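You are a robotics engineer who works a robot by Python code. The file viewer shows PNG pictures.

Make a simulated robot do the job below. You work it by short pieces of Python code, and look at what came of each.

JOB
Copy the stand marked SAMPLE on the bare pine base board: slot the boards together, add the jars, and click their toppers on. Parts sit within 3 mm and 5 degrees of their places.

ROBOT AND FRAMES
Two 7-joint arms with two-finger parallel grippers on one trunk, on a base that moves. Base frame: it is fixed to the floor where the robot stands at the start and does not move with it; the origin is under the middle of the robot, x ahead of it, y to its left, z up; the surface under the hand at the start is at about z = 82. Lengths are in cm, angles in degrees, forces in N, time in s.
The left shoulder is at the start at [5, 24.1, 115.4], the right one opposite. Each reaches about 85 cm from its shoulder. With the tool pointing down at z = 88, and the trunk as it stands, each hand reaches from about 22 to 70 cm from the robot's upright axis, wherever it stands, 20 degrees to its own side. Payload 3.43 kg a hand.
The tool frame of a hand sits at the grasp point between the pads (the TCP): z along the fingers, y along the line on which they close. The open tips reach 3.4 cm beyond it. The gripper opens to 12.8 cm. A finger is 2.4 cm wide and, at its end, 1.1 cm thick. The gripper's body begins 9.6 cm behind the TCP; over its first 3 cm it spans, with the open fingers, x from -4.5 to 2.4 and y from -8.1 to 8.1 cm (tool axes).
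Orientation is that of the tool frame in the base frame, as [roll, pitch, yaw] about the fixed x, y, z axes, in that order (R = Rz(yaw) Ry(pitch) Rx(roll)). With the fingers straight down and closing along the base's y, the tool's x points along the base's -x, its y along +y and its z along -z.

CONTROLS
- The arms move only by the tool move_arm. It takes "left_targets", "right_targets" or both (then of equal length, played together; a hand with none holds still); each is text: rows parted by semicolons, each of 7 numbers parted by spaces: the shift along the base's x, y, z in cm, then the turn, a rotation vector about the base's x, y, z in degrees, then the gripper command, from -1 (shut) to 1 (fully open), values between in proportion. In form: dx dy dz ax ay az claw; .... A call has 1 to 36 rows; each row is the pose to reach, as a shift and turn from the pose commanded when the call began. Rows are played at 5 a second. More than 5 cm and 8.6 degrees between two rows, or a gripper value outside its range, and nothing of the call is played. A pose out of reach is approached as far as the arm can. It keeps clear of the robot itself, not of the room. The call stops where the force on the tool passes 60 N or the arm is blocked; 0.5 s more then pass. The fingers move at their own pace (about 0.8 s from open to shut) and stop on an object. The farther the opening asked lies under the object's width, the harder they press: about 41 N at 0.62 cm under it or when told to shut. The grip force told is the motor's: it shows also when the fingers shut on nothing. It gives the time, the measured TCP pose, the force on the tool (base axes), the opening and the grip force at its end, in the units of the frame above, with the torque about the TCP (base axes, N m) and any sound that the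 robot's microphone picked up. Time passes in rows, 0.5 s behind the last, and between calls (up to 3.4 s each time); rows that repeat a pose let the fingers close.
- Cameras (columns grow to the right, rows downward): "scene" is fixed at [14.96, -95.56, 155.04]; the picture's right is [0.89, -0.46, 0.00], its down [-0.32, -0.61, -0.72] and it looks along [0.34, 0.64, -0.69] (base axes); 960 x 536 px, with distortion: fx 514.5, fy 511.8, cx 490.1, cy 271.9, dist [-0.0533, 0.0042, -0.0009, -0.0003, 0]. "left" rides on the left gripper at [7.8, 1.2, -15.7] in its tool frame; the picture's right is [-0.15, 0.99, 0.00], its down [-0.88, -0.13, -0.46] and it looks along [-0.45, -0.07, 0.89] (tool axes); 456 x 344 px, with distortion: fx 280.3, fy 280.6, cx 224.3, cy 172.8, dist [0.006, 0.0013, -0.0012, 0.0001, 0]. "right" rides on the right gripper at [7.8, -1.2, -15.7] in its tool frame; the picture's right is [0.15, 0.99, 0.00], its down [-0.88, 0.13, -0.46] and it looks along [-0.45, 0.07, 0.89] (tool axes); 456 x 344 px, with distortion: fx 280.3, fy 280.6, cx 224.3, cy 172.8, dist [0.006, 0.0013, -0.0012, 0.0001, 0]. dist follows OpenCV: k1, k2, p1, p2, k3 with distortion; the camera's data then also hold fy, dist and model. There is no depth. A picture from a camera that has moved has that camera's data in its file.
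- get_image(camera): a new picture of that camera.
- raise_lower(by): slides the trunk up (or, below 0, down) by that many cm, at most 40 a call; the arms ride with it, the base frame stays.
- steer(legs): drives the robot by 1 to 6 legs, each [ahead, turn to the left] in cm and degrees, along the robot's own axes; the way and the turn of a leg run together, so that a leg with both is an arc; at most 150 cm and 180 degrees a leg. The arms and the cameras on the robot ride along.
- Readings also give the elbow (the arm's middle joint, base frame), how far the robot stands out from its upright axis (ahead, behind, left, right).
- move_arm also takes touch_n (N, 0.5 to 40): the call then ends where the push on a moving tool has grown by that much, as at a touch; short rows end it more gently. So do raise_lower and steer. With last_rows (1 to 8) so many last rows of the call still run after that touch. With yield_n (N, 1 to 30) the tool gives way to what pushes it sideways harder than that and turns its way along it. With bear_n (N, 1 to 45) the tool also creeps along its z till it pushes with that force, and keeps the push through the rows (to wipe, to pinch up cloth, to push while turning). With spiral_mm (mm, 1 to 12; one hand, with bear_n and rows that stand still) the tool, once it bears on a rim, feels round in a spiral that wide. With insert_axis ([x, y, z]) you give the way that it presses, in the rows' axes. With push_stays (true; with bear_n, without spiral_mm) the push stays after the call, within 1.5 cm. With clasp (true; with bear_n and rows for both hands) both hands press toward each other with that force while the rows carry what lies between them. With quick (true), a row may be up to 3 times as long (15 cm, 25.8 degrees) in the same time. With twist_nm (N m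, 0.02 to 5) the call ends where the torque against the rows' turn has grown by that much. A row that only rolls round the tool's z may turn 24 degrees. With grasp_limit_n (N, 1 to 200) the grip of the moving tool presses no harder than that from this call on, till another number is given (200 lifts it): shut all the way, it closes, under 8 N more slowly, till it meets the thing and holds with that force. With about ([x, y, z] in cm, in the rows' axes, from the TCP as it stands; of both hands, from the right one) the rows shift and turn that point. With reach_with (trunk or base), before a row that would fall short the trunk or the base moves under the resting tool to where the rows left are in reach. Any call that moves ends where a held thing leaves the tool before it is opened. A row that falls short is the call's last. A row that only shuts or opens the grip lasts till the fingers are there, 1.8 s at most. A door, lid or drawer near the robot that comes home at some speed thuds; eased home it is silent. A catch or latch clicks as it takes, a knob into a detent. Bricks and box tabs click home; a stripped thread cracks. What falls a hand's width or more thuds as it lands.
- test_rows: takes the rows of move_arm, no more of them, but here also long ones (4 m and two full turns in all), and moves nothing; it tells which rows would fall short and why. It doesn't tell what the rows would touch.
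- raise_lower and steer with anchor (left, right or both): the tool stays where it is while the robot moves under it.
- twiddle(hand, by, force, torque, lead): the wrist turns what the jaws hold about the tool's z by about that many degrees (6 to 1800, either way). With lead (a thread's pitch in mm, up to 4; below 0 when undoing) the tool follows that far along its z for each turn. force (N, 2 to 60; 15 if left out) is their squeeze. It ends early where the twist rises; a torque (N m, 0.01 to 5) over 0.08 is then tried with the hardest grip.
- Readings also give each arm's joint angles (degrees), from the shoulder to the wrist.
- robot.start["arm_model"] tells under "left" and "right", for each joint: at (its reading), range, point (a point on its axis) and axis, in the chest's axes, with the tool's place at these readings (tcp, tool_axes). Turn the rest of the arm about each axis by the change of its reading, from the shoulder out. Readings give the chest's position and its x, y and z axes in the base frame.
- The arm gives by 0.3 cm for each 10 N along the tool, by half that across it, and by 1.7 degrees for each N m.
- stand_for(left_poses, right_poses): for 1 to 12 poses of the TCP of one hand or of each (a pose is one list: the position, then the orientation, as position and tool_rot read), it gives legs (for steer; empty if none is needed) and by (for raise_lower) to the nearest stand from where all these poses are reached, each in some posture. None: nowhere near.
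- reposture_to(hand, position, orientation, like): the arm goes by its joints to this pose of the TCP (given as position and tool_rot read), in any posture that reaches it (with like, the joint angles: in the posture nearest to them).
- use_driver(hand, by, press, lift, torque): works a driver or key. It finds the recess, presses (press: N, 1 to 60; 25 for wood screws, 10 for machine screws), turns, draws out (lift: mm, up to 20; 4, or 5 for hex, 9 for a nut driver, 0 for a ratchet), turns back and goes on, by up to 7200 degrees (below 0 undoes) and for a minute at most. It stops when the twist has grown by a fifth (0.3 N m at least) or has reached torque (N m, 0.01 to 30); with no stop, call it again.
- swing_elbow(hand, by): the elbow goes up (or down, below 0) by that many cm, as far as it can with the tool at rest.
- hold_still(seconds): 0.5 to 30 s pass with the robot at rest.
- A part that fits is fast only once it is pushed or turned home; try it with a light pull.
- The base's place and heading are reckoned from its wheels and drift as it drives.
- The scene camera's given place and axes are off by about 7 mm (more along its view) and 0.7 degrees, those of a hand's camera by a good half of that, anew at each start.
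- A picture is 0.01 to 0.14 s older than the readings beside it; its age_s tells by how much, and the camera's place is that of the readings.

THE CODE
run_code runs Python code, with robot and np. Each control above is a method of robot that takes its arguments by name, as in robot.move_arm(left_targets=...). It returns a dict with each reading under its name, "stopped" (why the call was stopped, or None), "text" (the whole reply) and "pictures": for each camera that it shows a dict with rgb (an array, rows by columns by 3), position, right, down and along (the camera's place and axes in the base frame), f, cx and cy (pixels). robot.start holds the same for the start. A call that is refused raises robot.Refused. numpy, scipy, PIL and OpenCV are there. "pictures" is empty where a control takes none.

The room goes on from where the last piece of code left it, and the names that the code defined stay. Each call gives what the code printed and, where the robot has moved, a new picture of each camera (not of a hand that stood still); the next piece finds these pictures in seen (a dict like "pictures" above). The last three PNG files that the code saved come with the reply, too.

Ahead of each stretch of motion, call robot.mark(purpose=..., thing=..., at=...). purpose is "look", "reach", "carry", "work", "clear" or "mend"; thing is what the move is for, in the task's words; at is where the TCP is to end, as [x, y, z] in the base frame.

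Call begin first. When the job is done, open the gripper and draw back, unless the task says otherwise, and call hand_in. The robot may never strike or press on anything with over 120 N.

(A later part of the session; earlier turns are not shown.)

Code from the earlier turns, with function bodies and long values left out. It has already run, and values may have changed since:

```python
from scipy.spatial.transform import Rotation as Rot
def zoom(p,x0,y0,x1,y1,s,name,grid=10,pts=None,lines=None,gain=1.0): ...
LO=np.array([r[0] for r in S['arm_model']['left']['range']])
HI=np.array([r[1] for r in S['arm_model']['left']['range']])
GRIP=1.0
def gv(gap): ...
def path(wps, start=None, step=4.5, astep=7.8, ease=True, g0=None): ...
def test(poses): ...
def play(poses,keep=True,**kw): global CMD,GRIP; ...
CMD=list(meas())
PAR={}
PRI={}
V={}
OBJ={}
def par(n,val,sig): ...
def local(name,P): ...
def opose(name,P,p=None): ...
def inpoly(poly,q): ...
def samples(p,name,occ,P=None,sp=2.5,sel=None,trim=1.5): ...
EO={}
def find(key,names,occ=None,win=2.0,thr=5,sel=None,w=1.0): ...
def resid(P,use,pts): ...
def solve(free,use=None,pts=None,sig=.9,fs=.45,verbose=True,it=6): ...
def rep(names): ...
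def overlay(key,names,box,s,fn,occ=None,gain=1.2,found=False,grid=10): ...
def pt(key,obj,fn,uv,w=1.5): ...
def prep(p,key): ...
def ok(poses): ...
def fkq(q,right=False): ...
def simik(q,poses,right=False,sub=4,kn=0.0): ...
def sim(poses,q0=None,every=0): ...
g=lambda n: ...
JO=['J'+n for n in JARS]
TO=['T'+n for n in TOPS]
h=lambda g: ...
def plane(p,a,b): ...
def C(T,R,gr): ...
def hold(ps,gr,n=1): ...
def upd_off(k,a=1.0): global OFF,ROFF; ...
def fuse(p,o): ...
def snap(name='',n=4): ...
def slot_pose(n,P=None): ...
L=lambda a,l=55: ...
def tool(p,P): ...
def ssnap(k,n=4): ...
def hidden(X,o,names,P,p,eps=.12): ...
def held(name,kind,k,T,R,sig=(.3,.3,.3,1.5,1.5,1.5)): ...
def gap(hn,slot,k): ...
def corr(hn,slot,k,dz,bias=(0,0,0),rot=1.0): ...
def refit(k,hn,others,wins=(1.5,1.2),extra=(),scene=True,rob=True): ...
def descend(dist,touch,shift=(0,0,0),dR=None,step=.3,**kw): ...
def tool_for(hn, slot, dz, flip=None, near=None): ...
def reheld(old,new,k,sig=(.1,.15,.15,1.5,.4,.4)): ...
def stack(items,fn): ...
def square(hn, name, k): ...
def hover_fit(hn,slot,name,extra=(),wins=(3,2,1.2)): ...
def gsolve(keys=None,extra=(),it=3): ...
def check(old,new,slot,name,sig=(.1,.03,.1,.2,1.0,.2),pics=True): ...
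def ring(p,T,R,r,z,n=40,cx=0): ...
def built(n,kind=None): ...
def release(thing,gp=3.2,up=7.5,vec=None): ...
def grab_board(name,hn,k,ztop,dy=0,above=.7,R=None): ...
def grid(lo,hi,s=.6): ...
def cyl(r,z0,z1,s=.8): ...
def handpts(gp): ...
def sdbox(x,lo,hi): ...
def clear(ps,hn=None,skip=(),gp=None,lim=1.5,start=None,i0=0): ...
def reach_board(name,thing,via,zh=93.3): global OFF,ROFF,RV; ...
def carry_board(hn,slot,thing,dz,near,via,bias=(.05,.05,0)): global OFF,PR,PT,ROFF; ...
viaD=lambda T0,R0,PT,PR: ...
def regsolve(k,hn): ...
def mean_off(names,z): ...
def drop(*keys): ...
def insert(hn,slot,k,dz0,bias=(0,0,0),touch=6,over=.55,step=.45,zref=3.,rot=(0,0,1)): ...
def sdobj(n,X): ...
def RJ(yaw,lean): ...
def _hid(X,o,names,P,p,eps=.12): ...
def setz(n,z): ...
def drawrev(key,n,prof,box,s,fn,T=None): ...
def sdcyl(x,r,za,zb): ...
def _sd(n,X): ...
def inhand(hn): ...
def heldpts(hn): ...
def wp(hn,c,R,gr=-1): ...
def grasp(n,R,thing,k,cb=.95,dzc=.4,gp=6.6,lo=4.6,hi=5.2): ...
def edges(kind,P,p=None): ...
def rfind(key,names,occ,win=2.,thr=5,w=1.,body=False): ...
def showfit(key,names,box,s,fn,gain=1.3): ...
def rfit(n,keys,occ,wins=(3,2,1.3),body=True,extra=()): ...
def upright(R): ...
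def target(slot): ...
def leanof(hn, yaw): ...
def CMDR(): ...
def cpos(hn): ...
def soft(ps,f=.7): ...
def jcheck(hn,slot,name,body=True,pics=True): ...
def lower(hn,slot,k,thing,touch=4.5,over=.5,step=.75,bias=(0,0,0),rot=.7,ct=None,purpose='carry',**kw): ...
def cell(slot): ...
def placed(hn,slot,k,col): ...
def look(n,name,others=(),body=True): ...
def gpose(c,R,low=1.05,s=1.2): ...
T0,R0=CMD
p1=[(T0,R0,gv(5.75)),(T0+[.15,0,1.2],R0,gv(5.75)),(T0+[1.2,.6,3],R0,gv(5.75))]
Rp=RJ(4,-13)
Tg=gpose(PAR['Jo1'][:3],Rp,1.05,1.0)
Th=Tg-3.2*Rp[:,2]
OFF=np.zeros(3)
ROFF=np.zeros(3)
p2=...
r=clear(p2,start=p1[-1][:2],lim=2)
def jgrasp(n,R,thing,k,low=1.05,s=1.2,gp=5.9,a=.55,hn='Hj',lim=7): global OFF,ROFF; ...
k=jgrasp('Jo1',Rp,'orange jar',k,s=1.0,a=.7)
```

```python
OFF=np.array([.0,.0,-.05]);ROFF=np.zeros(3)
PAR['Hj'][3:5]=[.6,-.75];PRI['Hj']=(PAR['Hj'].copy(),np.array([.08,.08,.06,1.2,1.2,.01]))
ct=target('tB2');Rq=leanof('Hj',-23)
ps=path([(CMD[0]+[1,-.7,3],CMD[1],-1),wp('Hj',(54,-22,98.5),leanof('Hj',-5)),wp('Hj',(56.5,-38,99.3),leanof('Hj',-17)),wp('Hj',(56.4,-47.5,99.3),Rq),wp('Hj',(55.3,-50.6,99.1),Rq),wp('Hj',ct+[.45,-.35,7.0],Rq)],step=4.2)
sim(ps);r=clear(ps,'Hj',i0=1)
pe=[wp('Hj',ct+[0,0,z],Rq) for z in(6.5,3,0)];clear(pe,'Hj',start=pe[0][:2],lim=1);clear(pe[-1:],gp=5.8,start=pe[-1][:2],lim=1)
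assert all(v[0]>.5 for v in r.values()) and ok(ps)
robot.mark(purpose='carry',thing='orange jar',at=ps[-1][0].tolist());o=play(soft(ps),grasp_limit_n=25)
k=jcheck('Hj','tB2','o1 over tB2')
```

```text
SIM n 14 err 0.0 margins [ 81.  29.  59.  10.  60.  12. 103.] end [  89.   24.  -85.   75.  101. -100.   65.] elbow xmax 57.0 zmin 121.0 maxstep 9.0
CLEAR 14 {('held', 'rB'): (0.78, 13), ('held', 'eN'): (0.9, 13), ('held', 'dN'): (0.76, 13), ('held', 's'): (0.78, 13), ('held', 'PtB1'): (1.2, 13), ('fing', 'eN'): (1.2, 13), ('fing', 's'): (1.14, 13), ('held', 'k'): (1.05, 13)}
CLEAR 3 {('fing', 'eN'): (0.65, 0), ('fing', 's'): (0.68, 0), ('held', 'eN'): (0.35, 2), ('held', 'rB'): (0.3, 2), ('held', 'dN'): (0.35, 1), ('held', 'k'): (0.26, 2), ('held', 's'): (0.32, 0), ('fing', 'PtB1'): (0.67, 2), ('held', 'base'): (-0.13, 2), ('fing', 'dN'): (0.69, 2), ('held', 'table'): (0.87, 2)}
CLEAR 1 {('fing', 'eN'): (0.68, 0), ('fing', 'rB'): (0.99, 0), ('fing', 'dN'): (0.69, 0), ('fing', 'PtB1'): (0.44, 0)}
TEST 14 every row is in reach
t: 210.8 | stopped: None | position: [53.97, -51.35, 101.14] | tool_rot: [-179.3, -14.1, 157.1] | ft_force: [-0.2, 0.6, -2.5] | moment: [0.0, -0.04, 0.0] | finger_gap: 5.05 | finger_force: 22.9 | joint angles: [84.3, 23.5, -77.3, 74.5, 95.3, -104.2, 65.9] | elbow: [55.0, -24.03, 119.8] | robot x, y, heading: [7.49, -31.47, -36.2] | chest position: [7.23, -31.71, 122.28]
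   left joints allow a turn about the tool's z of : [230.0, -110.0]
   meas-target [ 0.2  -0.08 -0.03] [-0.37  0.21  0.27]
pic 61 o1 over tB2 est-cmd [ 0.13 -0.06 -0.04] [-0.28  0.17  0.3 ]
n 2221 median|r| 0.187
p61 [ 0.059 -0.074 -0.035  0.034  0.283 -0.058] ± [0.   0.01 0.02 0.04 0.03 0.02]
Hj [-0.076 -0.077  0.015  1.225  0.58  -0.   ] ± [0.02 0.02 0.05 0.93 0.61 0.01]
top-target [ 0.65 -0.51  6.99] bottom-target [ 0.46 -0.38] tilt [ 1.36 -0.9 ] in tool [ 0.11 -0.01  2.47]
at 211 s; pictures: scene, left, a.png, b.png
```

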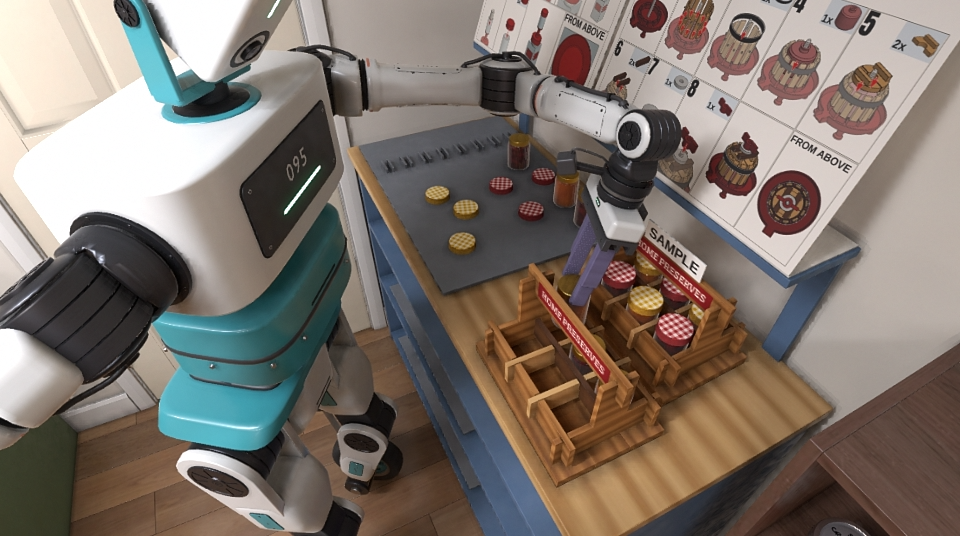

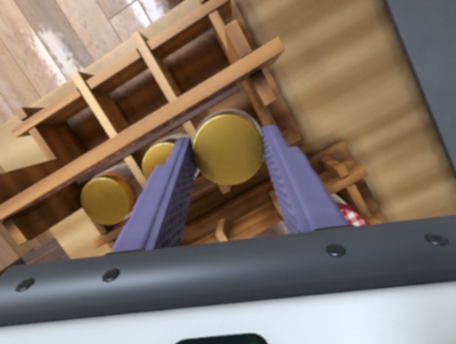

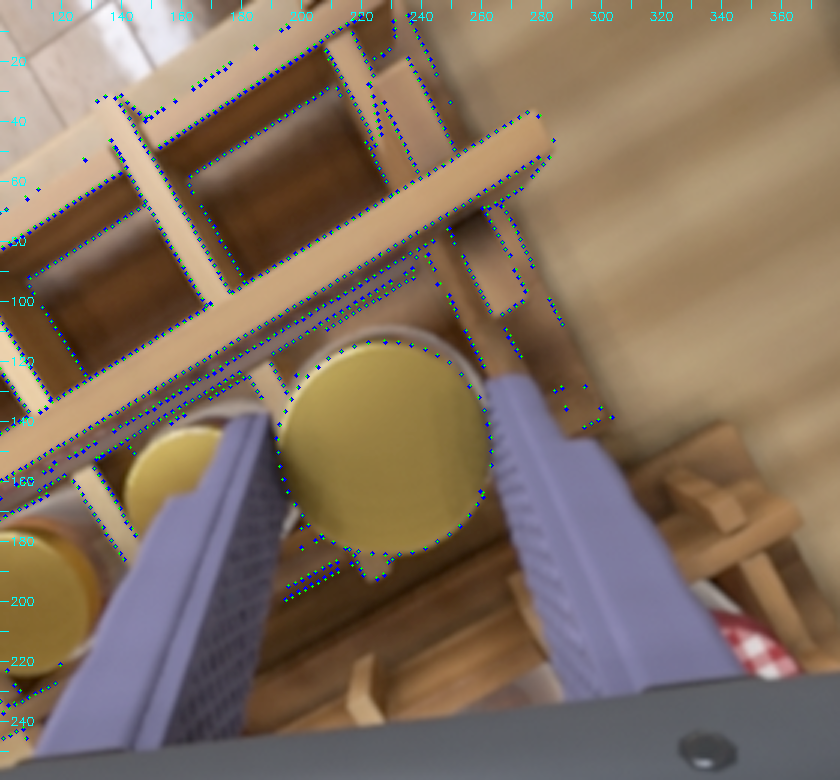

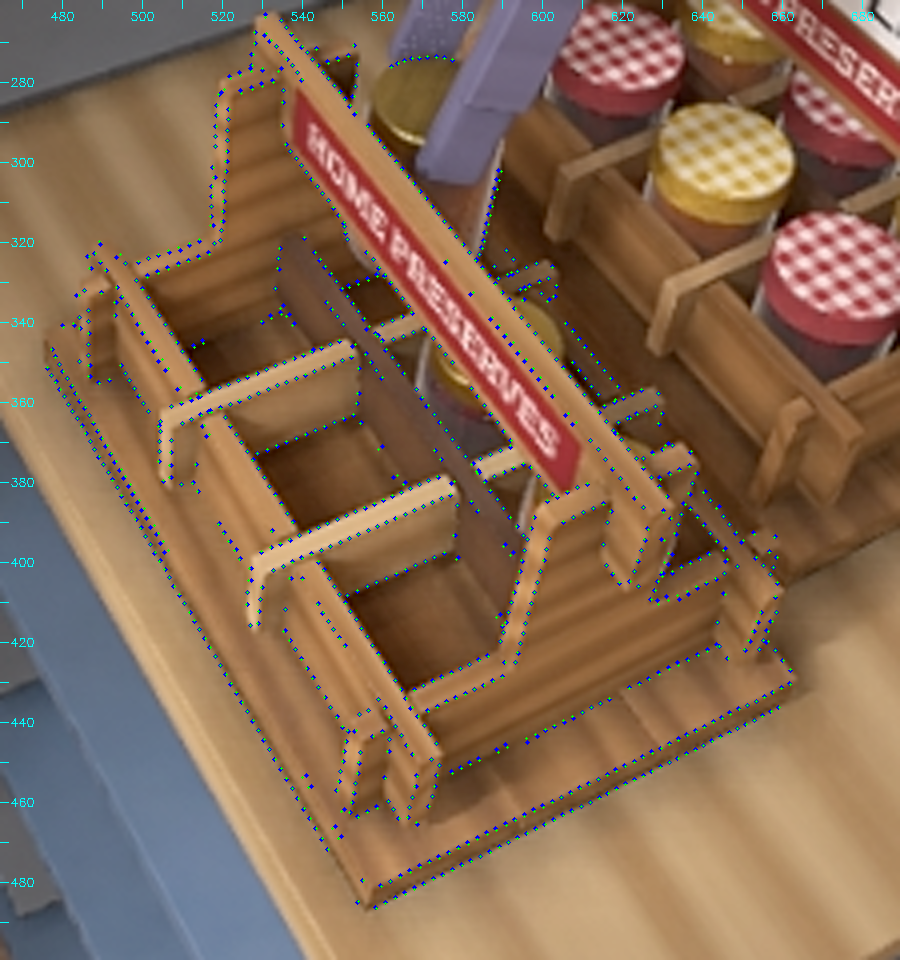

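```python
solve(['Hj'],use=[u for u in EO if u[1]=='Hj']);rep(['Hj']);T,R=opose('Hj',PAR,V[k]);print((T-ct).round(2),np.degrees(R[:2,2]).round(2))
PRI['Hj']=(PAR['Hj'].copy(),np.array([.05,.05,.05,.6,.5,.01]))
o=lower('Hj','tB2',k,'orange jar',rot=.8,bias=(.04,0,0),touch=4)
k=jcheck('Hj','tB2','o1 in tB2',pics=False)
```

```text
n 157 median|r| 0.188
Hj [-0.091 -0.084  0.014  1.08  -0.284 -0.   ] ± [0.02 0.02 0.04 0.89 0.55 0.01]
[ 0.64 -0.51  6.99] [ 0.65 -0.39]
t: 215.2 | stopped: stopped in row 13 (left hand): the force on the tool changed by as much as was asked; the commanded pose now lies on the row's line, as far along as the tool got | position: [53.1, -50.83, 94.14] | tool_rot: [-179.3, -13.6, 157.2] | ft_force: [-0.9, 0.6, -2.9] | moment: [0.02, -0.03, 0.02] | finger_gap: 5.05 | finger_force: 22.9 | joint angles: [78.1, 24.9, -80.7, 77.2, 91.2, -96.9, 65.6] | elbow: [54.79, -22.46, 116.77] | robot x, y, heading: [7.49, -31.47, -36.2] | chest position: [7.23, -31.7, 122.29]
   left joints allow a turn about the tool's z of : [230.0, -100.0]
   stopped in row 13 (left hand) : the force on the tool changed by as much as was asked; the commanded pose now lies on the row's line, as far along as the tool got
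   meas-target [-0.06 -0.07  0.25] [-0.26  0.27  0.37]
   sank 7.0 of 6.99
pic 62 o1 in tB2 est-cmd [0.04 0.01 0.  ] [ 0.07 -0.01 -0.03]
n 1931 median|r| 0.17
p62 [ 0.006 -0.027  0.078 -0.011  0.134 -0.009] ± [0.01 0.01 0.02 0.04 0.04 0.03]
Hj [-0.093 -0.086  0.018  1.092 -0.318 -0.   ] ± [0.02 0.02 0.05 0.59 0.49 0.01]
top-target [-0.16  0.04  0.1 ] bottom-target [-0.17  0.06] tilt [ 0.04 -0.12] in tool [ 0.13 -0.01  2.47]
at 215 s; pictures: scene, left
```

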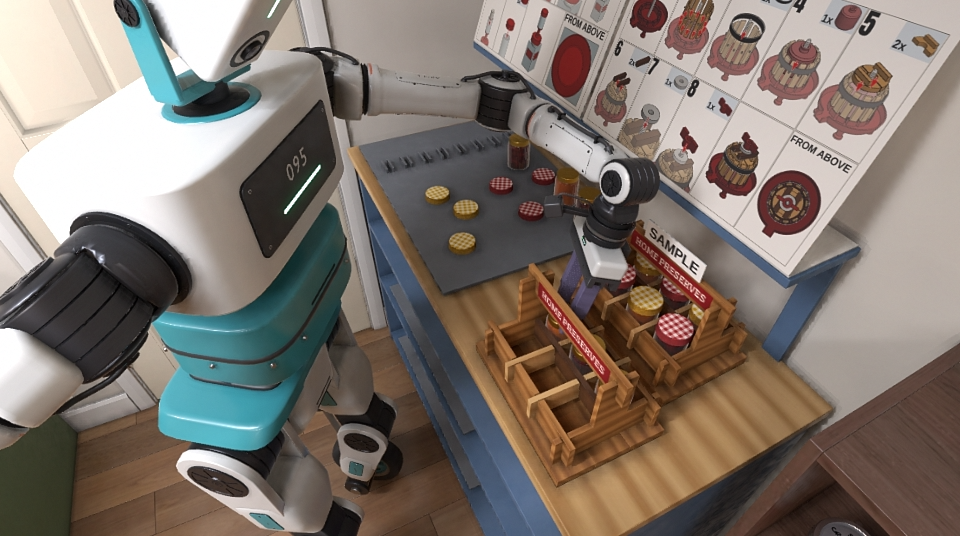

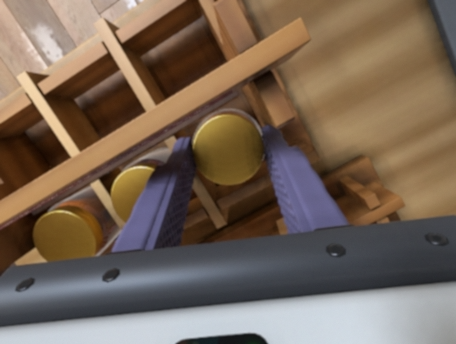

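```python
placed('Hj','tB2',k,'o');upd_off(k)
T0,R0=CMD
p1=[(T0+[0,0,-.12],R0,gv(5.75)),(T0+[.3,0,1.2],R0,gv(5.75)),(T0+[1.6,-.3,3],R0,gv(5.75))]
for n,yaw in(('Jd3',-10),('Jo3',0),('Jd1',20)):
  for ln in(30,34,38):
    Rp=RJ(yaw,ln);Tg=gpose(PAR[n][:3],Rp,1.05,.5);Th=Tg-3.2*Rp[:,2]
    pp=[(Th,Rp,gv(6.4)),(Tg,Rp,gv(6.4)),(Tg+[-1.5,0,2],Rp,gv(6.4))];print(n,ln,Tg.round(1),end=' ');clear(pp,start=pp[0][:2],lim=4,skip=[n])
```

```text
Jd3 30 [ 76.4 -22.3  93.4] CLEAR 3 {('fing', 'Jo3'): (1.8, 1), ('fing', 'shelf'): (2.15, 0), ('body', 'shelf'): (-0.68, 1)}
Jd3 34 [ 76.1 -22.3  93.4] CLEAR 3 {('fing', 'Jo3'): (1.8, 1), ('fing', 'shelf'): (3.12, 0), ('body', 'shelf'): (0.16, 1)}
Jd3 38 [ 75.9 -22.3  93.3] CLEAR 3 {('fing', 'Jo3'): (1.8, 1), ('body', 'shelf'): (1.27, 2)}
Jo3 30 [ 76.5 -13.6  93.4] CLEAR 3 {('fing', 'Jd3'): (1.83, 1), ('fing', 'shelf'): (2.63, 0), ('body', 'shelf'): (-0.57, 0)}
Jo3 34 [ 76.3 -13.6  93.4] CLEAR 3 {('fing', 'Jd3'): (1.83, 1), ('fing', 'shelf'): (3.71, 0), ('body', 'shelf'): (0.31, 1)}
Jo3 38 [ 76.  -13.6  93.3] CLEAR 3 {('fing', 'Jd3'): (1.83, 1), ('body', 'shelf'): (1.43, 2)}
Jd1 30 [74.8  5.5 93.4] CLEAR 3 {('fing', 'shelf'): (2.45, 0), ('body', 'shelf'): (0.2, 0)}
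Jd1 34 [74.6  5.4 93.4] CLEAR 3 {('fing', 'shelf'): (3.47, 0), ('body', 'shelf'): (1.23, 1)}
Jd1 38 [74.4  5.3 93.3] CLEAR 3 {('body', 'shelf'): (2.29, 1)}
at 215 s; pictures: none, as the robot has not moved
```

```python
OFF=np.zeros(3);ROFF=np.zeros(3)
Rp=RJ(-12,42);Tg=gpose(PAR['Jd3'][:3],Rp,1.03,.45);Th=Tg-3.2*Rp[:,2]
p2=path([((57.3,-45,98.5),RJ(-22,-4),gv(5.75)),((60,-33,99),RJ(-17,18),gv(6.4)),((67,-22.5,97.5),RJ(-13,39),gv(6.4)),C(Th,Rp,gv(6.4))],start=p1[-1][:2],g0=gv(5.75))
clear(p1,lim=1);r=clear(p2,start=p1[-1][:2],lim=3);q=sim(p1+p2,every=2);print(test(p1+p2))
# mock carry
OBJ['Hm']=dict(kind='lid',mode='held',pose='Hm',T0=Rp.T@(PAR['Jd3'][:3]-Tg),R0=Rp.T,h=8.);par('Hm',np.zeros(6),1)
ct=target('tF0');Rq=RJ(-25,42);c0=PAR['Jd3'][:3]
p3=path([wp('Hm',c0,Rp),wp('Hm',c0+[-2,0,1.8],Rp),wp('Hm',(66,-25,95.5),RJ(-16,42)),wp('Hm',(52,-35,99.2),RJ(-25,42)),wp('Hm',(42.5,-41.5,99.3),RJ(-30,42)),wp('Hm',(40.8,-49,99.3),RJ(-28,42)),wp('Hm',(41.8,-59,99.2),Rq),wp('Hm',ct+[-.45,.35,7.],Rq)],start=p2[-1][:2],step=4.2)
p4=[wp('Hm',ct+[0,0,z],Rq) for z in(6.5,3,0)]
sim(p3+p4,q0=q,every=3);clear(p3,'Hm',start=p2[-1][:2],i0=3,skip=['Jd3'],lim=2.5);clear(p4,'Hm',start=p4[0][:2],lim=1);clear(p4[-1:],gp=5.8,start=p4[-1][:2],lim=1)
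print(test([p1[-1]]+p2[::2]+p3[::2]+p4))
```

```text
CLEAR 3 {('fing', 'eN'): (0.44, 0), ('fing', 'dN'): (0.56, 0), ('fing', 'PtB1'): (0.42, 0), ('fing', 'PtB2'): (0.23, 0)}
CLEAR 10 {('fing', 'eN'): (2.39, 0), ('fing', 's'): (2.53, 0), ('fing', 'PtB1'): (2.38, 0), ('fing', 'PtB2'): (2.16, 0), ('fing', 'Jd3'): (2.08, 9), ('fing', 'Jo3'): (2.43, 9), ('body', 'shelf'): (2.32, 9)}
   [ 53. -51.  94.] [ 78.  25. -81.  77.  91. -96.  66.] 0.0 [ 55. -23. 117.]
   [ 55. -51.  97.] [ 82.  24. -81.  74.  94. -99.  63.] 0.0 [ 55. -23. 119.]
   [ 57. -45.  98.] [ 85.  39. -83.  92.  90. -95.  68.] 0.0 [ 57. -16. 120.]
   [ 59. -37.  99.] [ 85.  58. -84. 116.  77. -90.  75.] 0.0 [ 55.  -5. 121.]
   [ 62. -29.  99.] [ 82.  78. -86. 131.  61. -82.  76.] 0.0 [ 50.   4. 121.]
   [ 67. -22.  97.] [ 76.  91. -91. 133.  41. -66.  78.] 0.0 [ 45.   9. 122.]
   [ 74. -22.  96.] [ 75.  88. -93. 120.  38. -57.  76.] 0.0 [ 46.   8. 121.]
SIM n 13 err 0.0 margins [85. 47. 54. 10. 70. 16. 94.] end [ 75.  88. -93. 120.  38. -57.  76.] elbow xmax 57.0 zmin 117.0 maxstep 13.0
TEST 13 every row is in reach
every row is in reach
   [ 75. -22.  94.] [ 74.  85. -94. 116.  37. -55.  76.] 0.0 [ 47.   7. 121.]
   [ 66. -24.  97.] [ 75.  91. -93. 136.  34. -66.  82.] 0.0 [ 45.   9. 122.]
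   [ 56. -30. 101.] [ 77.  76. -90. 144.  36. -82.  89.] 4.1 [ 51.   3. 120.]
   [ 46. -37. 102.] [  78.   39.  -91.  144.   38. -107.  107.] 6.5 [ 56. -15. 117.]
   [ 39. -46. 102.] [  90.   14.  -98.  142.   53. -114.  130.] 0.0 [ 54. -29. 122.]
   [ 40. -58. 101.] [  95.    1. -100.  114.   56. -102.  123.] 0.0 [ 50. -34. 125.]
   [ 43. -64. 101.] [  96.   -2. -103.   99.   55.  -93.  115.] 0.0 [ 49. -36. 125.]
SIM n 21 err 6.5 margins [ 74.  19.  38.   0. 108.   0.  42.] end [  89.   -4. -109.   96.   49.  -89.  118.] elbow xmax 56.0 zmin 117.0 maxstep 13.0
CLEAR 18 {('held', 'rF'): (0.73, 17), ('held', 'eN'): (1.42, 12), ('held', 'dN'): (1.19, 15), ('held', 'dF'): (0.7, 17), ('held', 's'): (0.76, 17), ('fing', 's'): (1.0, 17), ('held', 'k'): (1.09, 17), ('fing', 'eF'): (1.26, 17), ('held', 'eF'): (0.78, 17), ('held', 'PtB0'): (1.93, 17)}
CLEAR 3 {('fing', 'eF'): (0.56, 1), ('fing', 's'): (0.51, 1), ('held', 'eF'): (0.27, 2), ('held', 'rF'): (0.32, 2), ('held', 'dF'): (0.25, 1), ('held', 'k'): (0.34, 2), ('held', 's'): (0.3, 0), ('held', 'base'): (-0.18, 2), ('fing', 'dF'): (0.81, 2), ('held', 'table'): (0.82, 2)}
CLEAR 1 {('fing', 'eF'): (0.63, 0), ('fing', 'dF'): (0.8, 0)}
TEST 18 left hand would fall short: row 10, 11, 12, 13, 14, 15 (row 10: joint 4 at its end (1 is at the shoulder); short by 6.8 cm and 3.0 degrees; another posture of the arm reaches the last pose; with reach_with the robot looks for a place from which the rows are in reach)
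left hand would fall short: row 10, 11, 12, 13, 14, 15 (row 10: joint 4 at its end (1 is at the shoulder); short by 6.8 cm and 3.0 degrees; another posture of the arm reaches the last pose; with reach_with the robot looks for a place from which the rows are in reach)
at 215 s; pictures: scene
```

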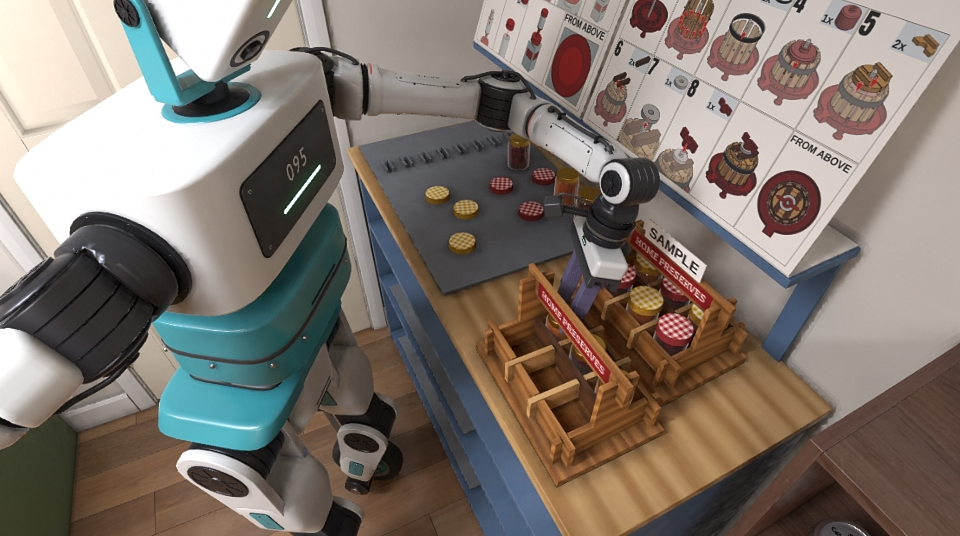

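```python
def mock(n,Rp,Tg):
    OBJ['Hm']=dict(kind='lid' if n[0]=='J' else 'top',mode='held',pose='Hm',T0=Rp.T@(PAR[n][:3]-Tg),R0=Rp.T,h=8. if n[0]=='J' else 1.5);par('Hm',np.zeros(6),1)
ln=41
for y0,y1,y2,y3,y4 in((6,12,14,8,-4),(8,16,20,14,0),(4,8,8,4,-6)):
    Rp=RJ(y0,ln);Tg=gpose(PAR['Jd3'][:3],Rp,1.03,.45);Th=Tg-3.2*Rp[:,2];mock('Jd3',Rp,Tg);Rq=RJ(-24,ln)
    p2=path([((57.3,-45,98.5),RJ(-17,-4),gv(5.75)),((61,-34,99),RJ(-4,18),gv(6.4)),((68,-24.5,97.3),RJ(y0,ln-3),gv(6.4)),C(Th,Rp,gv(6.4))],start=p1[-1][:2],g0=gv(5.75))
    q=sim(p1+p2);clear(p2,start=p1[-1][:2],lim=2.5)
    p3=path([wp('Hm',c0,Rp),wp('Hm',c0+[-2,-.3,1.5],Rp),wp('Hm',(66,-29,95.5),RJ(y1,ln)),wp('Hm',(53,-37.5,99.2),RJ(y2,ln)),wp('Hm',(43.2,-42.5,99.3),RJ(y3,ln)),wp('Hm',(41,-49,99.3),RJ(y4,ln)),wp('Hm',(41.8,-59,99.2),RJ(-19,ln)),wp('Hm',ct+[-.45,.35,7.],Rq)],start=p2[-1][:2],step=4.2)
    p4=[wp('Hm',ct+[0,0,z],Rq) for z in(6.5,3,0)]
    sim(p3+p4,q0=q,every=3 if y0==6 else 0);clear(p3[:-2],'Hm',start=p2[-1][:2],i0=3,skip=['Jd3'],lim=2.5)
    test([p1[-1]]+p2[::2]+p3+p4)
```

```text
SIM n 14 err 0.0 margins [84. 47. 53. 16. 70. 16. 74.] end [ 78.  77. -94. 117.  38. -77.  94.] elbow xmax 57.0 zmin 117.0 maxstep 11.0
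CLEAR 11 {('fing', 'eN'): (2.31, 0), ('fing', 'PtB1'): (2.33, 0), ('fing', 'PtB2'): (2.14, 0), ('fing', 'Jd3'): (2.08, 10), ('body', 'shelf'): (2.21, 10)}
   [ 75. -23.  94.] [ 77.  76. -95. 114.  37. -73.  94.] 0.0 [ 51.   3. 120.]
   [ 67. -27.  97.] [ 79.  68. -94. 126.  39. -93. 107.] 0.0 [ 53.  -0. 120.]
   [ 58. -34. 100.] [  83.   49.  -92.  132.   50. -115.  127.] 0.0 [ 56. -10. 120.]
   [ 48. -39. 102.] [  98.   23. -104.  132.   72. -115.  154.] 0.0 [ 55. -24. 126.]
   [ 40. -47. 102.] [ 104.    2. -105.  125.   78. -108.  157.] 0.0 [ 49. -34. 129.]
   [ 40. -59. 102.] [ 107.   -4. -108.  109.   69.  -93.  131.] 0.0 [ 47. -36. 131.]
   [ 43. -64. 101.] [ 105.   -5. -110.   98.   64.  -85.  119.] 0.0 [ 47. -36. 129.]
SIM n 21 err 0.0 margins [63. 16. 31. 12. 85.  0. 10.] end [  97.   -7. -116.   95.   58.  -82.  123.] elbow xmax 57.0 zmin 119.0 maxstep 11.0
CLEAR 16 {('fing', 's'): (1.27, 10), ('held', 's'): (2.1, 10), ('fing', 'eN'): (1.37, 11), ('held', 'eN'): (1.42, 13), ('held', 'rF'): (1.18, 15), ('held', 'dN'): (1.19, 15), ('held', 'dF'): (1.14, 15)}
TEST 28 every row is in reach
SIM n 14 err 0.0 margins [84. 47. 53. 16. 70. 16. 72.] end [ 79.  75. -94. 117.  38. -78.  96.] elbow xmax 57.0 zmin 117.0 maxstep 11.0
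CLEAR 11 {('fing', 'eN'): (2.32, 0), ('fing', 'PtB1'): (2.33, 0), ('fing', 'PtB2'): (2.14, 0), ('fing', 'Jd3'): (2.08, 10), ('body', 'shelf'): (2.15, 10)}
SIM n 21 err 0.0 margins [61. 15. 30. 15. 81.  0.  7.] end [  98.   -8. -117.   95.   58.  -81.  124.] elbow xmax 56.0 zmin 119.0 maxstep 10.0
CLEAR 16 {('fing', 's'): (1.19, 10), ('held', 's'): (2.06, 10), ('fing', 'eN'): (1.31, 11), ('held', 'rF'): (1.18, 15), ('held', 'eN'): (1.42, 12), ('held', 'dN'): (1.19, 15), ('held', 'dF'): (1.15, 15)}
TEST 28 every row is in reach
SIM n 13 err 0.0 margins [84. 47. 53. 16. 70. 16. 76.] end [ 78.  78. -94. 118.  38. -75.  92.] elbow xmax 57.0 zmin 117.0 maxstep 12.0
CLEAR 10 {('fing', 'eN'): (2.34, 0), ('fing', 'PtB1'): (2.38, 0), ('fing', 'PtB2'): (2.15, 0), ('fing', 'Jd3'): (2.08, 9), ('body', 'shelf'): (2.27, 9)}
SIM n 21 err 0.0 margins [63. 16. 32.  8. 87.  0. 12.] end [  97.   -7. -115.   95.   57.  -83.  123.] elbow xmax 57.0 zmin 119.0 maxstep 10.0
CLEAR 16 {('fing', 's'): (1.19, 10), ('held', 's'): (2.09, 10), ('fing', 'eN'): (1.48, 11), ('held', 'eN'): (1.42, 13), ('held', 'rF'): (1.18, 15), ('held', 'dN'): (1.19, 15), ('held', 'dF'): (1.14, 15)}
TEST 27 every row is in reach
at 215 s; pictures: scene
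```

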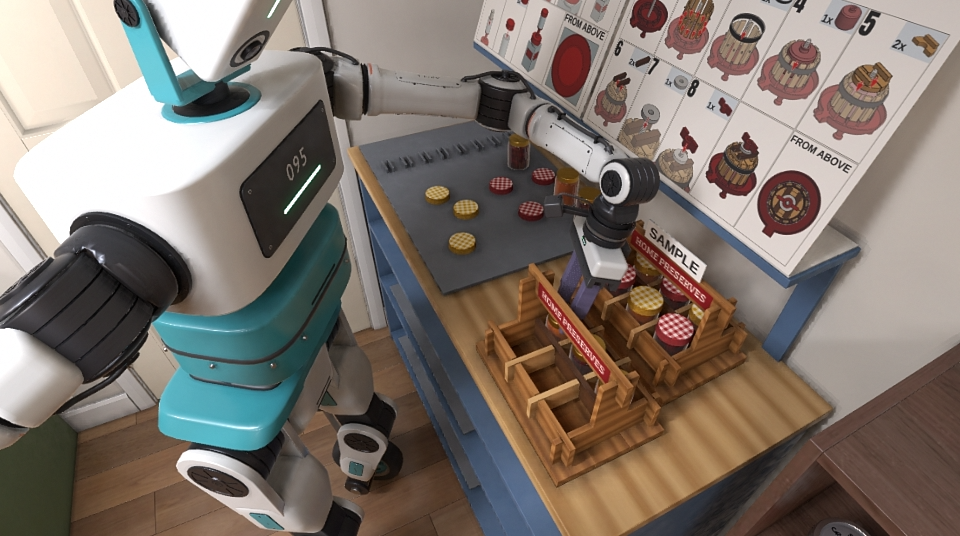

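```python
print(LO,HI)
def front_path(hn,c0,R0,slot,yawe,mid,start=None,ln=None,Rf=None):
    # mid: (x,y,z,yaw,less lean) of the lid's centre
    Rf=Rf or (lambda y,dl:RJ(y,ln-dl));ct=target(slot);e={'0':.35,'1':.05,'2':-.35}[slot[2]]
    w=[wp(hn,c0+[-2,-.3,1.5],R0)]+[wp(hn,m[:3],Rf(m[3],m[4])) for m in mid]+[wp(hn,ct+[-.45,e,7.],Rf(yawe,0))]
    if start is not None: w=[wp(hn,c0,R0)]+w
    return path(w,start=start,step=4.2),[wp(hn,ct+[0,0,z],Rf(yawe,0)) for z in(6.5,3,0)]
ln=41
for y0,mid in((-4,[(66,-28,94.5,-4,4),(53,-36,96,-5,12),(43,-39.5,98.8,-8,14),(40.6,-47,99.3,-12,12),(41.6,-58.5,99.2,-21,3)]),
              (0,[(66,-29,94,2,0),(53,-37,95,4,6),(43,-39.5,98.5,0,9),(40.6,-47,99.3,-8,8),(41.6,-58.5,99.2,-20,2)]),
              (-8,[(66,-28,94.5,-10,5),(53,-36,96,-14,17),(43,-39.5,98.8,-18,20),(40.6,-47,99.3,-20,15),(41.6,-58.5,99.2,-23,4)])):
    Rp=RJ(y0,ln);Tg=gpose(PAR['Jd3'][:3],Rp,1.03,.45);Th=Tg-3.2*Rp[:,2];mock('Jd3',Rp,Tg)
    p2=path([((57.3,-45,98.5),RJ(-19,-4),gv(5.75)),((61,-34,99),RJ(-8+y0/2,18),gv(6.4)),((68,-24,97.3),RJ(y0,ln-3),gv(6.4)),C(Th,Rp,gv(6.4))],start=p1[-1][:2],g0=gv(5.75))
    q=sim(p1+p2);p3,p4=front_path('Hm',c0,Rp,'tF0',-24,mid,start=p2[-1][:2],ln=ln)
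    sim(p3+p4,q0=q,every=4);clear(p3[:-2],'Hm',start=p2[-1][:2],i0=3,skip=['Jd3'],lim=2.5)
print('near front cell')
for ln2,ye in((37,17),(37,21),(34,18)):
    Rp=RJ(10,ln2);c1=PAR['Jd1'][:3];Tg=gpose(c1,Rp,1.03,.5);mock('Jd1',Rp,Tg)
    q=simik(q,path([(Tg,Rp,0)],start=p2[-1][:2]),kn=.03)[-1][0] if ln2==37 and ye==17 else qq;qq=q
    p3,p4=front_path('Hm',c1,Rp,'tF2',ye,[(69,-4,94.5,8,2),(64,-22,94.5,6,5),(53,-36,96,4,10),(43,-39.5,98.8,4,12),(40.6,-46.5,99.3,7,8),(42,-50.6,99.2,13,3)],start=(Tg,Rp),ln=ln2)
    sim(p3+p4,q0=q,every=5);clear(p4,'Hm',start=p4[0][:2],lim=.7)
```

```text
[ -66.  -23. -147.    2. -164. -115. -172.] [170. 147. 147. 144. 164. 115. 172.]
SIM n 13 err 0.0 margins [85. 47. 54. 15. 70. 16. 85.] end [ 76.  83. -93. 119.  38. -66.  84.] elbow xmax 57.0 zmin 117.0 maxstep 12.0
   [ 75. -22.  94.] [ 75.  81. -94. 115.  37. -64.  84.] 0.0 [ 49.   5. 120.]
   [ 63. -29.  97.] [ 78.  73. -91. 134.  42. -87.  97.] 0.0 [ 51.   2. 120.]
   [ 49. -37.  99.] [  83.   46.  -89.  141.   59. -107.  121.] 0.0 [ 56. -12. 119.]
   [ 39. -47. 102.] [  94.   15.  -92.  131.   73. -108.  137.] 0.0 [ 54. -28. 124.]
   [ 42. -62. 101.] [ 100.   -2. -104.  103.   61.  -94.  120.] 0.0 [ 48. -36. 127.]
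   [ 43. -64.  94.] [  92.   -5. -111.   95.   53.  -87.  120.] 0.0 [ 48. -37. 123.]
SIM n 21 err 0.0 margins [70. 18. 36.  1. 91.  2. 33.] end [  92.   -5. -111.   95.   53.  -87.  120.] elbow xmax 57.0 zmin 119.0 maxstep 9.0
CLEAR 16 {('held', 'rF'): (0.76, 12), ('held', 'eN'): (0.97, 12), ('held', 'dN'): (0.96, 14), ('held', 'dF'): (1.01, 15)}
SIM n 13 err 0.0 margins [84. 47. 54. 15. 70. 16. 81.] end [ 77.  80. -93. 119.  38. -71.  88.] elbow xmax 57.0 zmin 117.0 maxstep 12.0
   [ 75. -23.  94.] [ 76.  79. -94. 115.  37. -68.  88.] 0.0 [ 49.   5. 120.]
   [ 63. -30.  96.] [ 76.  67. -93. 133.  36. -94. 107.] 0.0 [ 53.  -1. 119.]
   [ 50. -38.  98.] [  81.   38.  -93.  137.   55. -115.  134.] 0.0 [ 56. -16. 118.]
   [ 39. -46. 102.] [  98.   10.  -97.  130.   74. -108.  146.] 0.0 [ 52. -30. 127.]
   [ 42. -62. 101.] [ 103.   -3. -106.  103.   63.  -91.  121.] 0.0 [ 48. -36. 129.]
   [ 43. -64.  94.] [  94.   -6. -113.   95.   55.  -85.  121.] 0.0 [ 47. -37. 124.]
SIM n 21 err 0.0 margins [67. 17. 34.  4. 89.  0. 21.] end [  94.   -6. -113.   95.   55.  -85.  121.] elbow xmax 56.0 zmin 117.0 maxstep 10.0
CLEAR 16 {('held', 'rF'): (0.81, 11), ('held', 'eN'): (1.03, 12), ('held', 'dN'): (1.04, 14), ('held', 'dF'): (1.05, 15)}
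SIM n 13 err 0.0 margins [85. 47. 54. 14. 70. 16. 89.] end [ 76.  85. -93. 119.  39. -62.  79.] elbow xmax 57.0 zmin 117.0 maxstep 12.0
   [ 75. -22.  94.] [ 75.  83. -94. 115.  38. -59.  79.] 0.0 [ 48.   6. 121.]
   [ 63. -28.  97.] [ 78.  77. -91. 134.  44. -81.  89.] 0.0 [ 50.   4. 121.]
   [ 50. -37.  99.] [ 84.  53. -87. 141.  64. -99. 107.] 0.0 [ 56.  -8. 120.]
   [ 40. -47. 102.] [  93.   19.  -91.  133.   72. -104.  127.] 0.0 [ 55. -26. 124.]
   [ 42. -62. 101.] [  98.   -2. -102.  103.   60.  -95.  118.] 0.0 [ 49. -36. 126.]
   [ 43. -64.  94.] [  91.   -5. -110.   95.   52.  -88.  119.] 0.0 [ 48. -37. 122.]
SIM n 21 err 0.0 margins [72. 18. 37.  1. 90. 10. 45.] end [  91.   -5. -110.   95.   52.  -88.  119.] elbow xmax 57.0 zmin 120.0 maxstep 10.0
CLEAR 16 {('held', 'rF'): (0.73, 12), ('held', 'eN'): (0.91, 12), ('held', 'dN'): (0.91, 14), ('held', 'dF'): (0.98, 15)}
near front cell
   [73.  5. 95.] [ 71. 115. -96. 109.  55. -41.  61.] 0.0 [ 34.  15. 126.]
   [ 65. -12.  97.] [ 74. 103. -89. 134.  47. -71.  86.] 0.0 [ 40.  12. 124.]
   [ 57. -31.  98.] [  78.   63.  -86.  136.   54. -101.  112.] 0.0 [ 54.  -3. 119.]
   [ 41. -41. 102.] [  89.   23.  -88.  135.   78. -115.  150.] 0.0 [ 55. -24. 122.]
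   [ 44. -51. 101.] [ 101.    2. -105.  105.   81. -107.  153.] 0.0 [ 50. -34. 128.]
SIM n 23 err 0.0 margins [69. 22. 34.  6. 83.  0. 15.] end [  97.   -1. -113.  103.   77. -100.  157.] elbow xmax 56.0 zmin 119.0 maxstep 10.0
CLEAR 3 {('fing', 'eN'): (0.26, 0), ('held', 'eN'): (0.33, 2), ('held', 'rF'): (0.32, 1), ('held', 'dN'): (0.34, 2), ('held', 'k'): (0.35, 2), ('held', 's'): (0.29, 0), ('fing', 's'): (0.69, 1), ('held', 'base'): (-0.18, 2)}
   [73.  5. 95.] [ 71. 115. -96. 109.  55. -41.  61.] 0.0 [ 34.  15. 126.]
   [ 65. -13.  97.] [ 74. 102. -89. 134.  47. -72.  86.] 0.0 [ 40.  12. 124.]
   [ 57. -31.  98.] [  78.   61.  -86.  136.   54. -101.  113.] 0.0 [ 54.  -4. 119.]
   [ 41. -42. 102.] [  90.   20.  -89.  133.   79. -114.  152.] 0.0 [ 55. -26. 122.]
   [ 44. -51. 101.] [ 101.    1. -105.  102.   83. -107.  156.] 0.0 [ 49. -34. 128.]
SIM n 23 err 0.0 margins [69. 21. 34.  6. 81.  1. 14.] end [  97.   -2. -113.  100.   79. -100.  158.] elbow xmax 56.0 zmin 119.0 maxstep 12.0
CLEAR 3 {('fing', 'eN'): (0.46, 0), ('fing', 's'): (0.48, 1), ('held', 'eN'): (0.33, 2), ('held', 'rF'): (0.32, 2), ('held', 'dN'): (0.34, 1), ('held', 'k'): (0.35, 2), ('held', 's'): (0.29, 0), ('held', 'base'): (-0.18, 2)}
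   [73.  5. 95.] [ 70. 114. -94. 106.  62. -43.  56.] 0.0 [ 35.  14. 126.]
   [ 65. -12.  97.] [ 72. 102. -86. 132.  53. -71.  82.] 0.0 [ 40.  12. 124.]
   [ 58. -31.  98.] [ 76.  64. -83. 134.  57. -99. 109.] 0.0 [ 54.  -2. 119.]
   [ 41. -41. 102.] [  88.   25.  -86.  135.   79. -113.  147.] 0.0 [ 56. -23. 122.]
   [ 44. -51. 101.] [ 100.    4. -103.  105.   81. -106.  152.] 0.0 [ 51. -33. 127.]
SIM n 23 err 0.0 margins [70. 25. 36.  6. 83.  2. 17.] end [  96.    2. -111.  103.   77.  -99.  155.] elbow xmax 56.0 zmin 119.0 maxstep 10.0
CLEAR 3 {('fing', 'eN'): (0.25, 2), ('fing', 's'): (0.56, 1), ('held', 'eN'): (0.33, 2), ('held', 'rF'): (0.32, 1), ('held', 'dN'): (0.34, 2), ('held', 'k'): (0.35, 2), ('held', 's'): (0.29, 0), ('held', 'base'): (-0.18, 2)}
at 215 s; pictures: none, as the robot has not moved
```

```python
ln=41;y0=-4
MID0=[(66,-28,94.5,-3,5),(54,-36.5,96.3,-2,16),(43.3,-39.8,99.2,-6,19),(40.6,-47,99.8,-12,14),(41.6,-58.5,99.4,-21,3)]
Rp=RJ(y0,ln);Tg=gpose(PAR['Jd3'][:3],Rp,1.03,.45);Th=Tg-3.2*Rp[:,2];mock('Jd3',Rp,Tg)
p2=path([((57.3,-45,98.5),RJ(-19,-4),gv(5.75)),((61,-34,99),RJ(-8+y0/2,18),gv(6.4)),((68,-24,97.3),RJ(y0,ln-3),gv(6.4)),C(Th,Rp,gv(6.4))],start=p1[-1][:2],g0=gv(5.75))
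q=sim(p1+p2);p3,p4=front_path('Hm',c0,Rp,'tF0',-23,MID0,start=p2[-1][:2],ln=ln)
sim(p3+p4,q0=q);clear(p3[:-2],'Hm',start=p2[-1][:2],i0=3,skip=['Jd3'],lim=2.5)
r=clear(p2,start=p1[-1][:2],lim=2.5);assert all(v[0]>1.5 for v in r.values()) and ok(p1+p2+p3[::2]+p4)
robot.mark(purpose='clear',thing='orange jar',at=p1[-1][0].tolist());play(p1)
robot.mark(purpose='reach',thing='dark jar',at=Th.tolist());play(soft(p2))
k=look('Jd3','over d3')
zoom(V['s'+k],470,60,660,260,5,'b.png',gain=1.2)
```

```text
SIM n 13 err 0.0 margins [85. 47. 54. 15. 70. 16. 85.] end [ 76.  83. -93. 119.  38. -66.  84.] elbow xmax 57.0 zmin 117.0 maxstep 12.0
SIM n 21 err 0.0 margins [69. 17. 35.  4. 87.  7. 35.] end [  93.   -6. -112.   94.   54.  -87.  121.] elbow xmax 57.0 zmin 120.0 maxstep 10.0
CLEAR 16 {('held', 'rF'): (1.19, 12), ('held', 'eN'): (1.42, 12), ('held', 'dN'): (1.29, 14), ('held', 'dF'): (1.18, 15)}
CLEAR 10 {('fing', 'eN'): (2.35, 0), ('fing', 'PtB1'): (2.36, 0), ('fing', 'PtB2'): (2.15, 0), ('fing', 'Jd3'): (2.08, 9), ('body', 'shelf'): (2.29, 9)}
TEST 25 every row is in reach
t: 216.3 | stopped: None | position: [54.78, -51.16, 97.17] | tool_rot: [-179.2, -13.6, 157.2] | ft_force: [-0.1, 0.0, -0.2] | moment: [0.01, -0.01, 0.0] | finger_gap: 5.75 | finger_force: 0.1 | joint angles: [81.0, 23.9, -79.1, 73.3, 92.5, -100.3, 63.2] | elbow: [54.97, -23.54, 118.14] | robot x, y, heading: [7.49, -31.47, -36.2] | chest position: [7.22, -31.69, 122.29]
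   left joints allow a turn about the tool's z of : [230.0, -110.0]
   meas-target [ 0.08 -0.03  0.03] [-0.09  0.04  0.02]
t: 219.1 | stopped: None | position: [73.72, -22.14, 95.74] | tool_rot: [179.6, 40.9, 175.6] | ft_force: [0.1, -0.2, 0.7] | moment: [0.0, 0.07, 0.02] | finger_gap: 6.37 | finger_force: 0.0 | joint angles: [68.4, 82.9, -83.9, 118.7, 38.6, -67.1, 81.6] | elbow: [47.97, 6.22, 120.3] | robot x, y, heading: [7.49, -31.47, -36.2] | chest position: [7.22, -31.72, 122.18]
   left joints allow a turn about the tool's z of : [250.0, -90.0]
   meas-target [0.07 0.13 0.07] [ 0.31  0.08 -0.14]
pic 63 over d3 est-cmd [0.14 0.11 0.09] [ 0.33  0.07 -0.16]
n 132 median|r| 0.195
Jd3 [ 77.569 -22.576  90.932  -0.     -0.     -0.   ] ± [0.04 0.02 0.02 0.01 0.01 0.01]
in tool [ 0.29 -0.16  6.13]
at 219 s; pictures: scene, left, a.png, b.png
```

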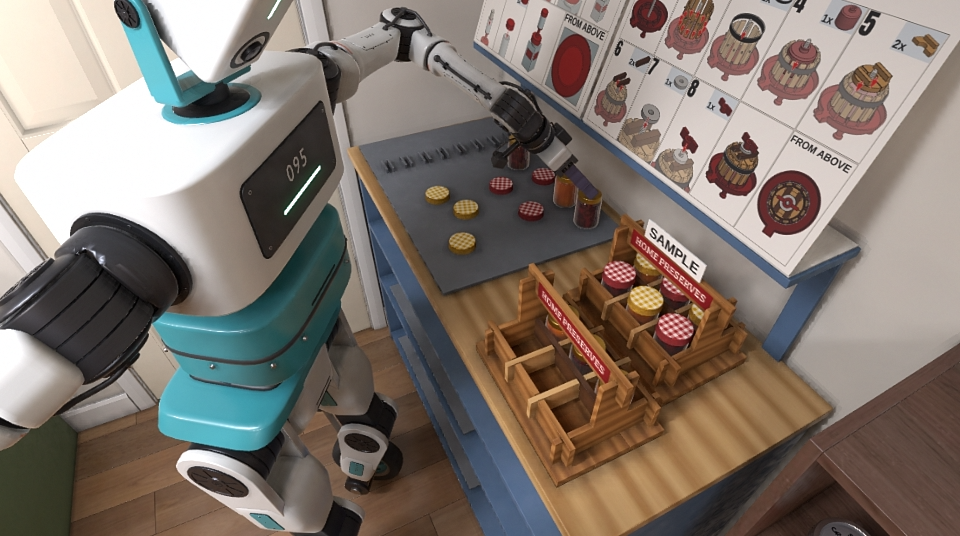

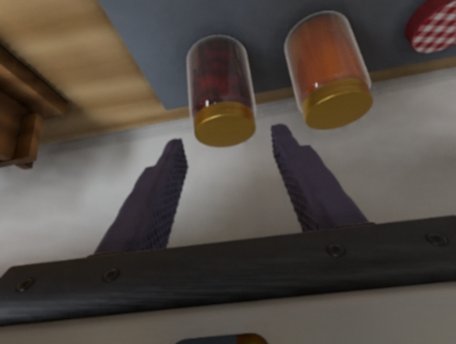

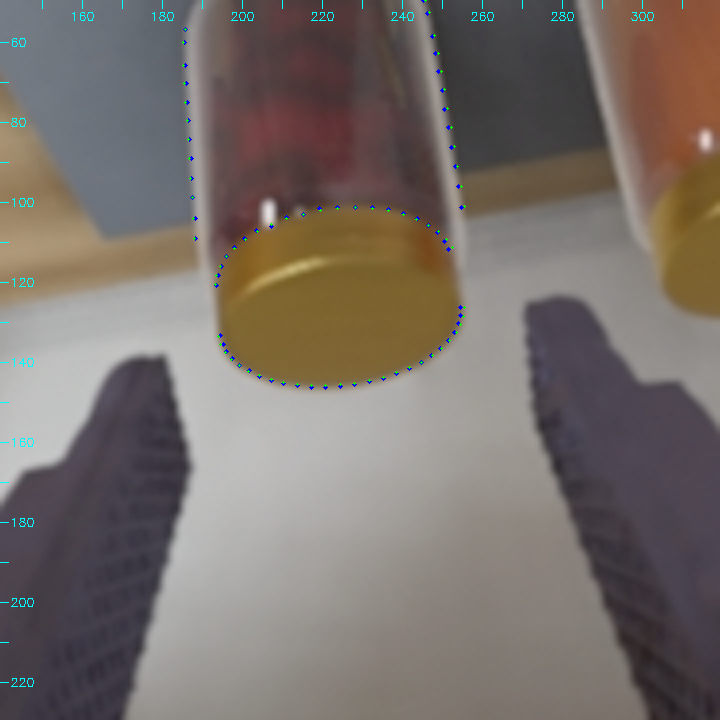

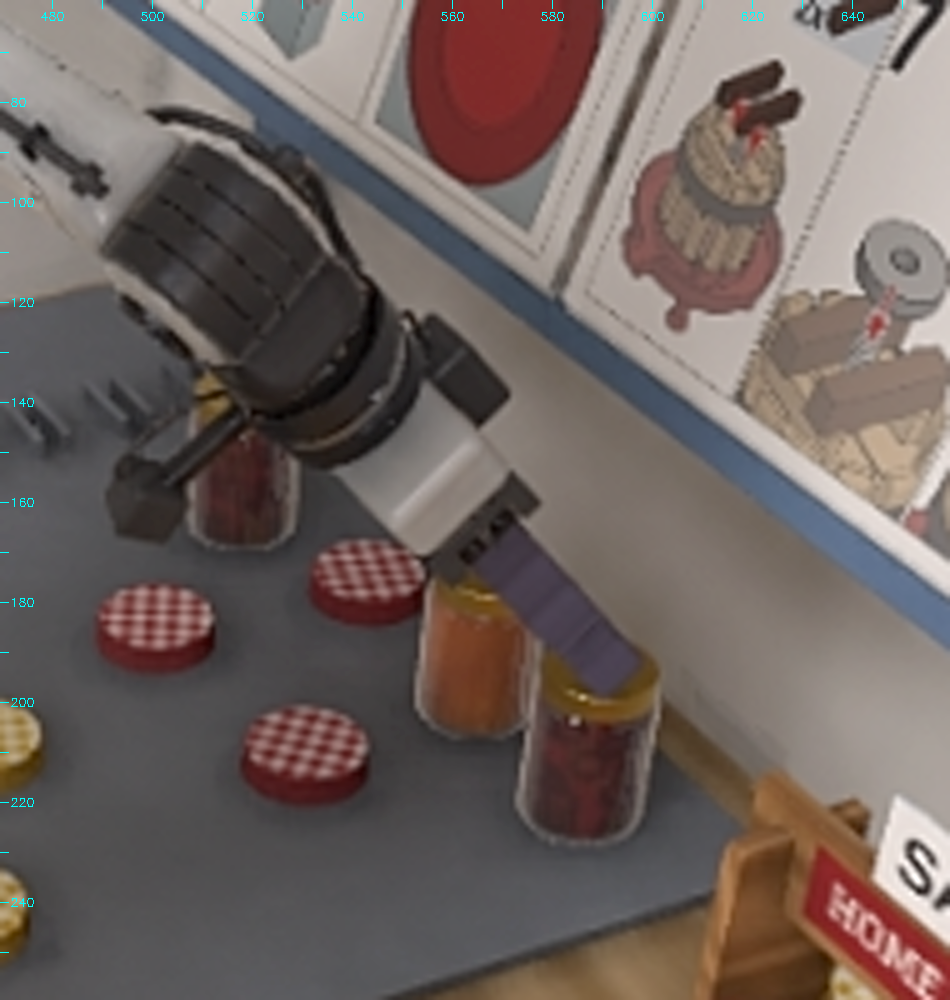

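```python
rfit('Jo3',[k,'s47'],['Jo3'])
k=jgrasp('Jd3',Rp,'dark jar',k,low=1.05,s=.4,a=.6)
showfit(k,['Hj'],(150,10,310,200),5,'a.png');zoom(V['s'+k],550,150,630,240,10,'b.png',gain=1.3)
```

```text
n 139 median|r| 0.205
Jo3 [ 77.785 -13.604  90.932   0.     -0.     -0.   ] ± [0.04 0.02 0.03 0.01 0.01 0.01]
CLEAR 3 {('fing', 'Jd3'): (0.34, 2)}
t: 221.3 | stopped: None | position: [75.87, -22.41, 93.13] | tool_rot: [179.9, 41.3, 176.0] | ft_force: [-0.3, -0.6, 0.0] | moment: [0.03, 0.0, -0.01] | finger_gap: 5.04 | finger_force: 9.0 | joint angles: [68.8, 79.7, -88.6, 112.7, 35.6, -62.5, 83.6] | elbow: [48.94, 5.11, 119.72] | robot x, y, heading: [7.49, -31.47, -36.2] | chest position: [7.2, -31.62, 122.35]
   left joints allow a turn about the tool's z of : [260.0, -90.0]
   meas-target [ 0.1   0.11 -0.05] [ 0.25 -0.26 -0.03]
pic 64 Jd3 closed est-cmd [ 0.04  0.1  -0.02] [ 0.23 -0.27 -0.05]
n 118 median|r| 0.185
Hj [ 0.015  0.036  0.012 -0.006 -0.523 -0.   ] ± [0.06 0.03 0.04 0.39 0.4  0.01]
now at [ 77.58 -22.54  90.94] tilt [-0.52  0.01] in tool [ 0.12 -0.    2.84]
at 221 s; pictures: scene, left, a.png, b.png
```

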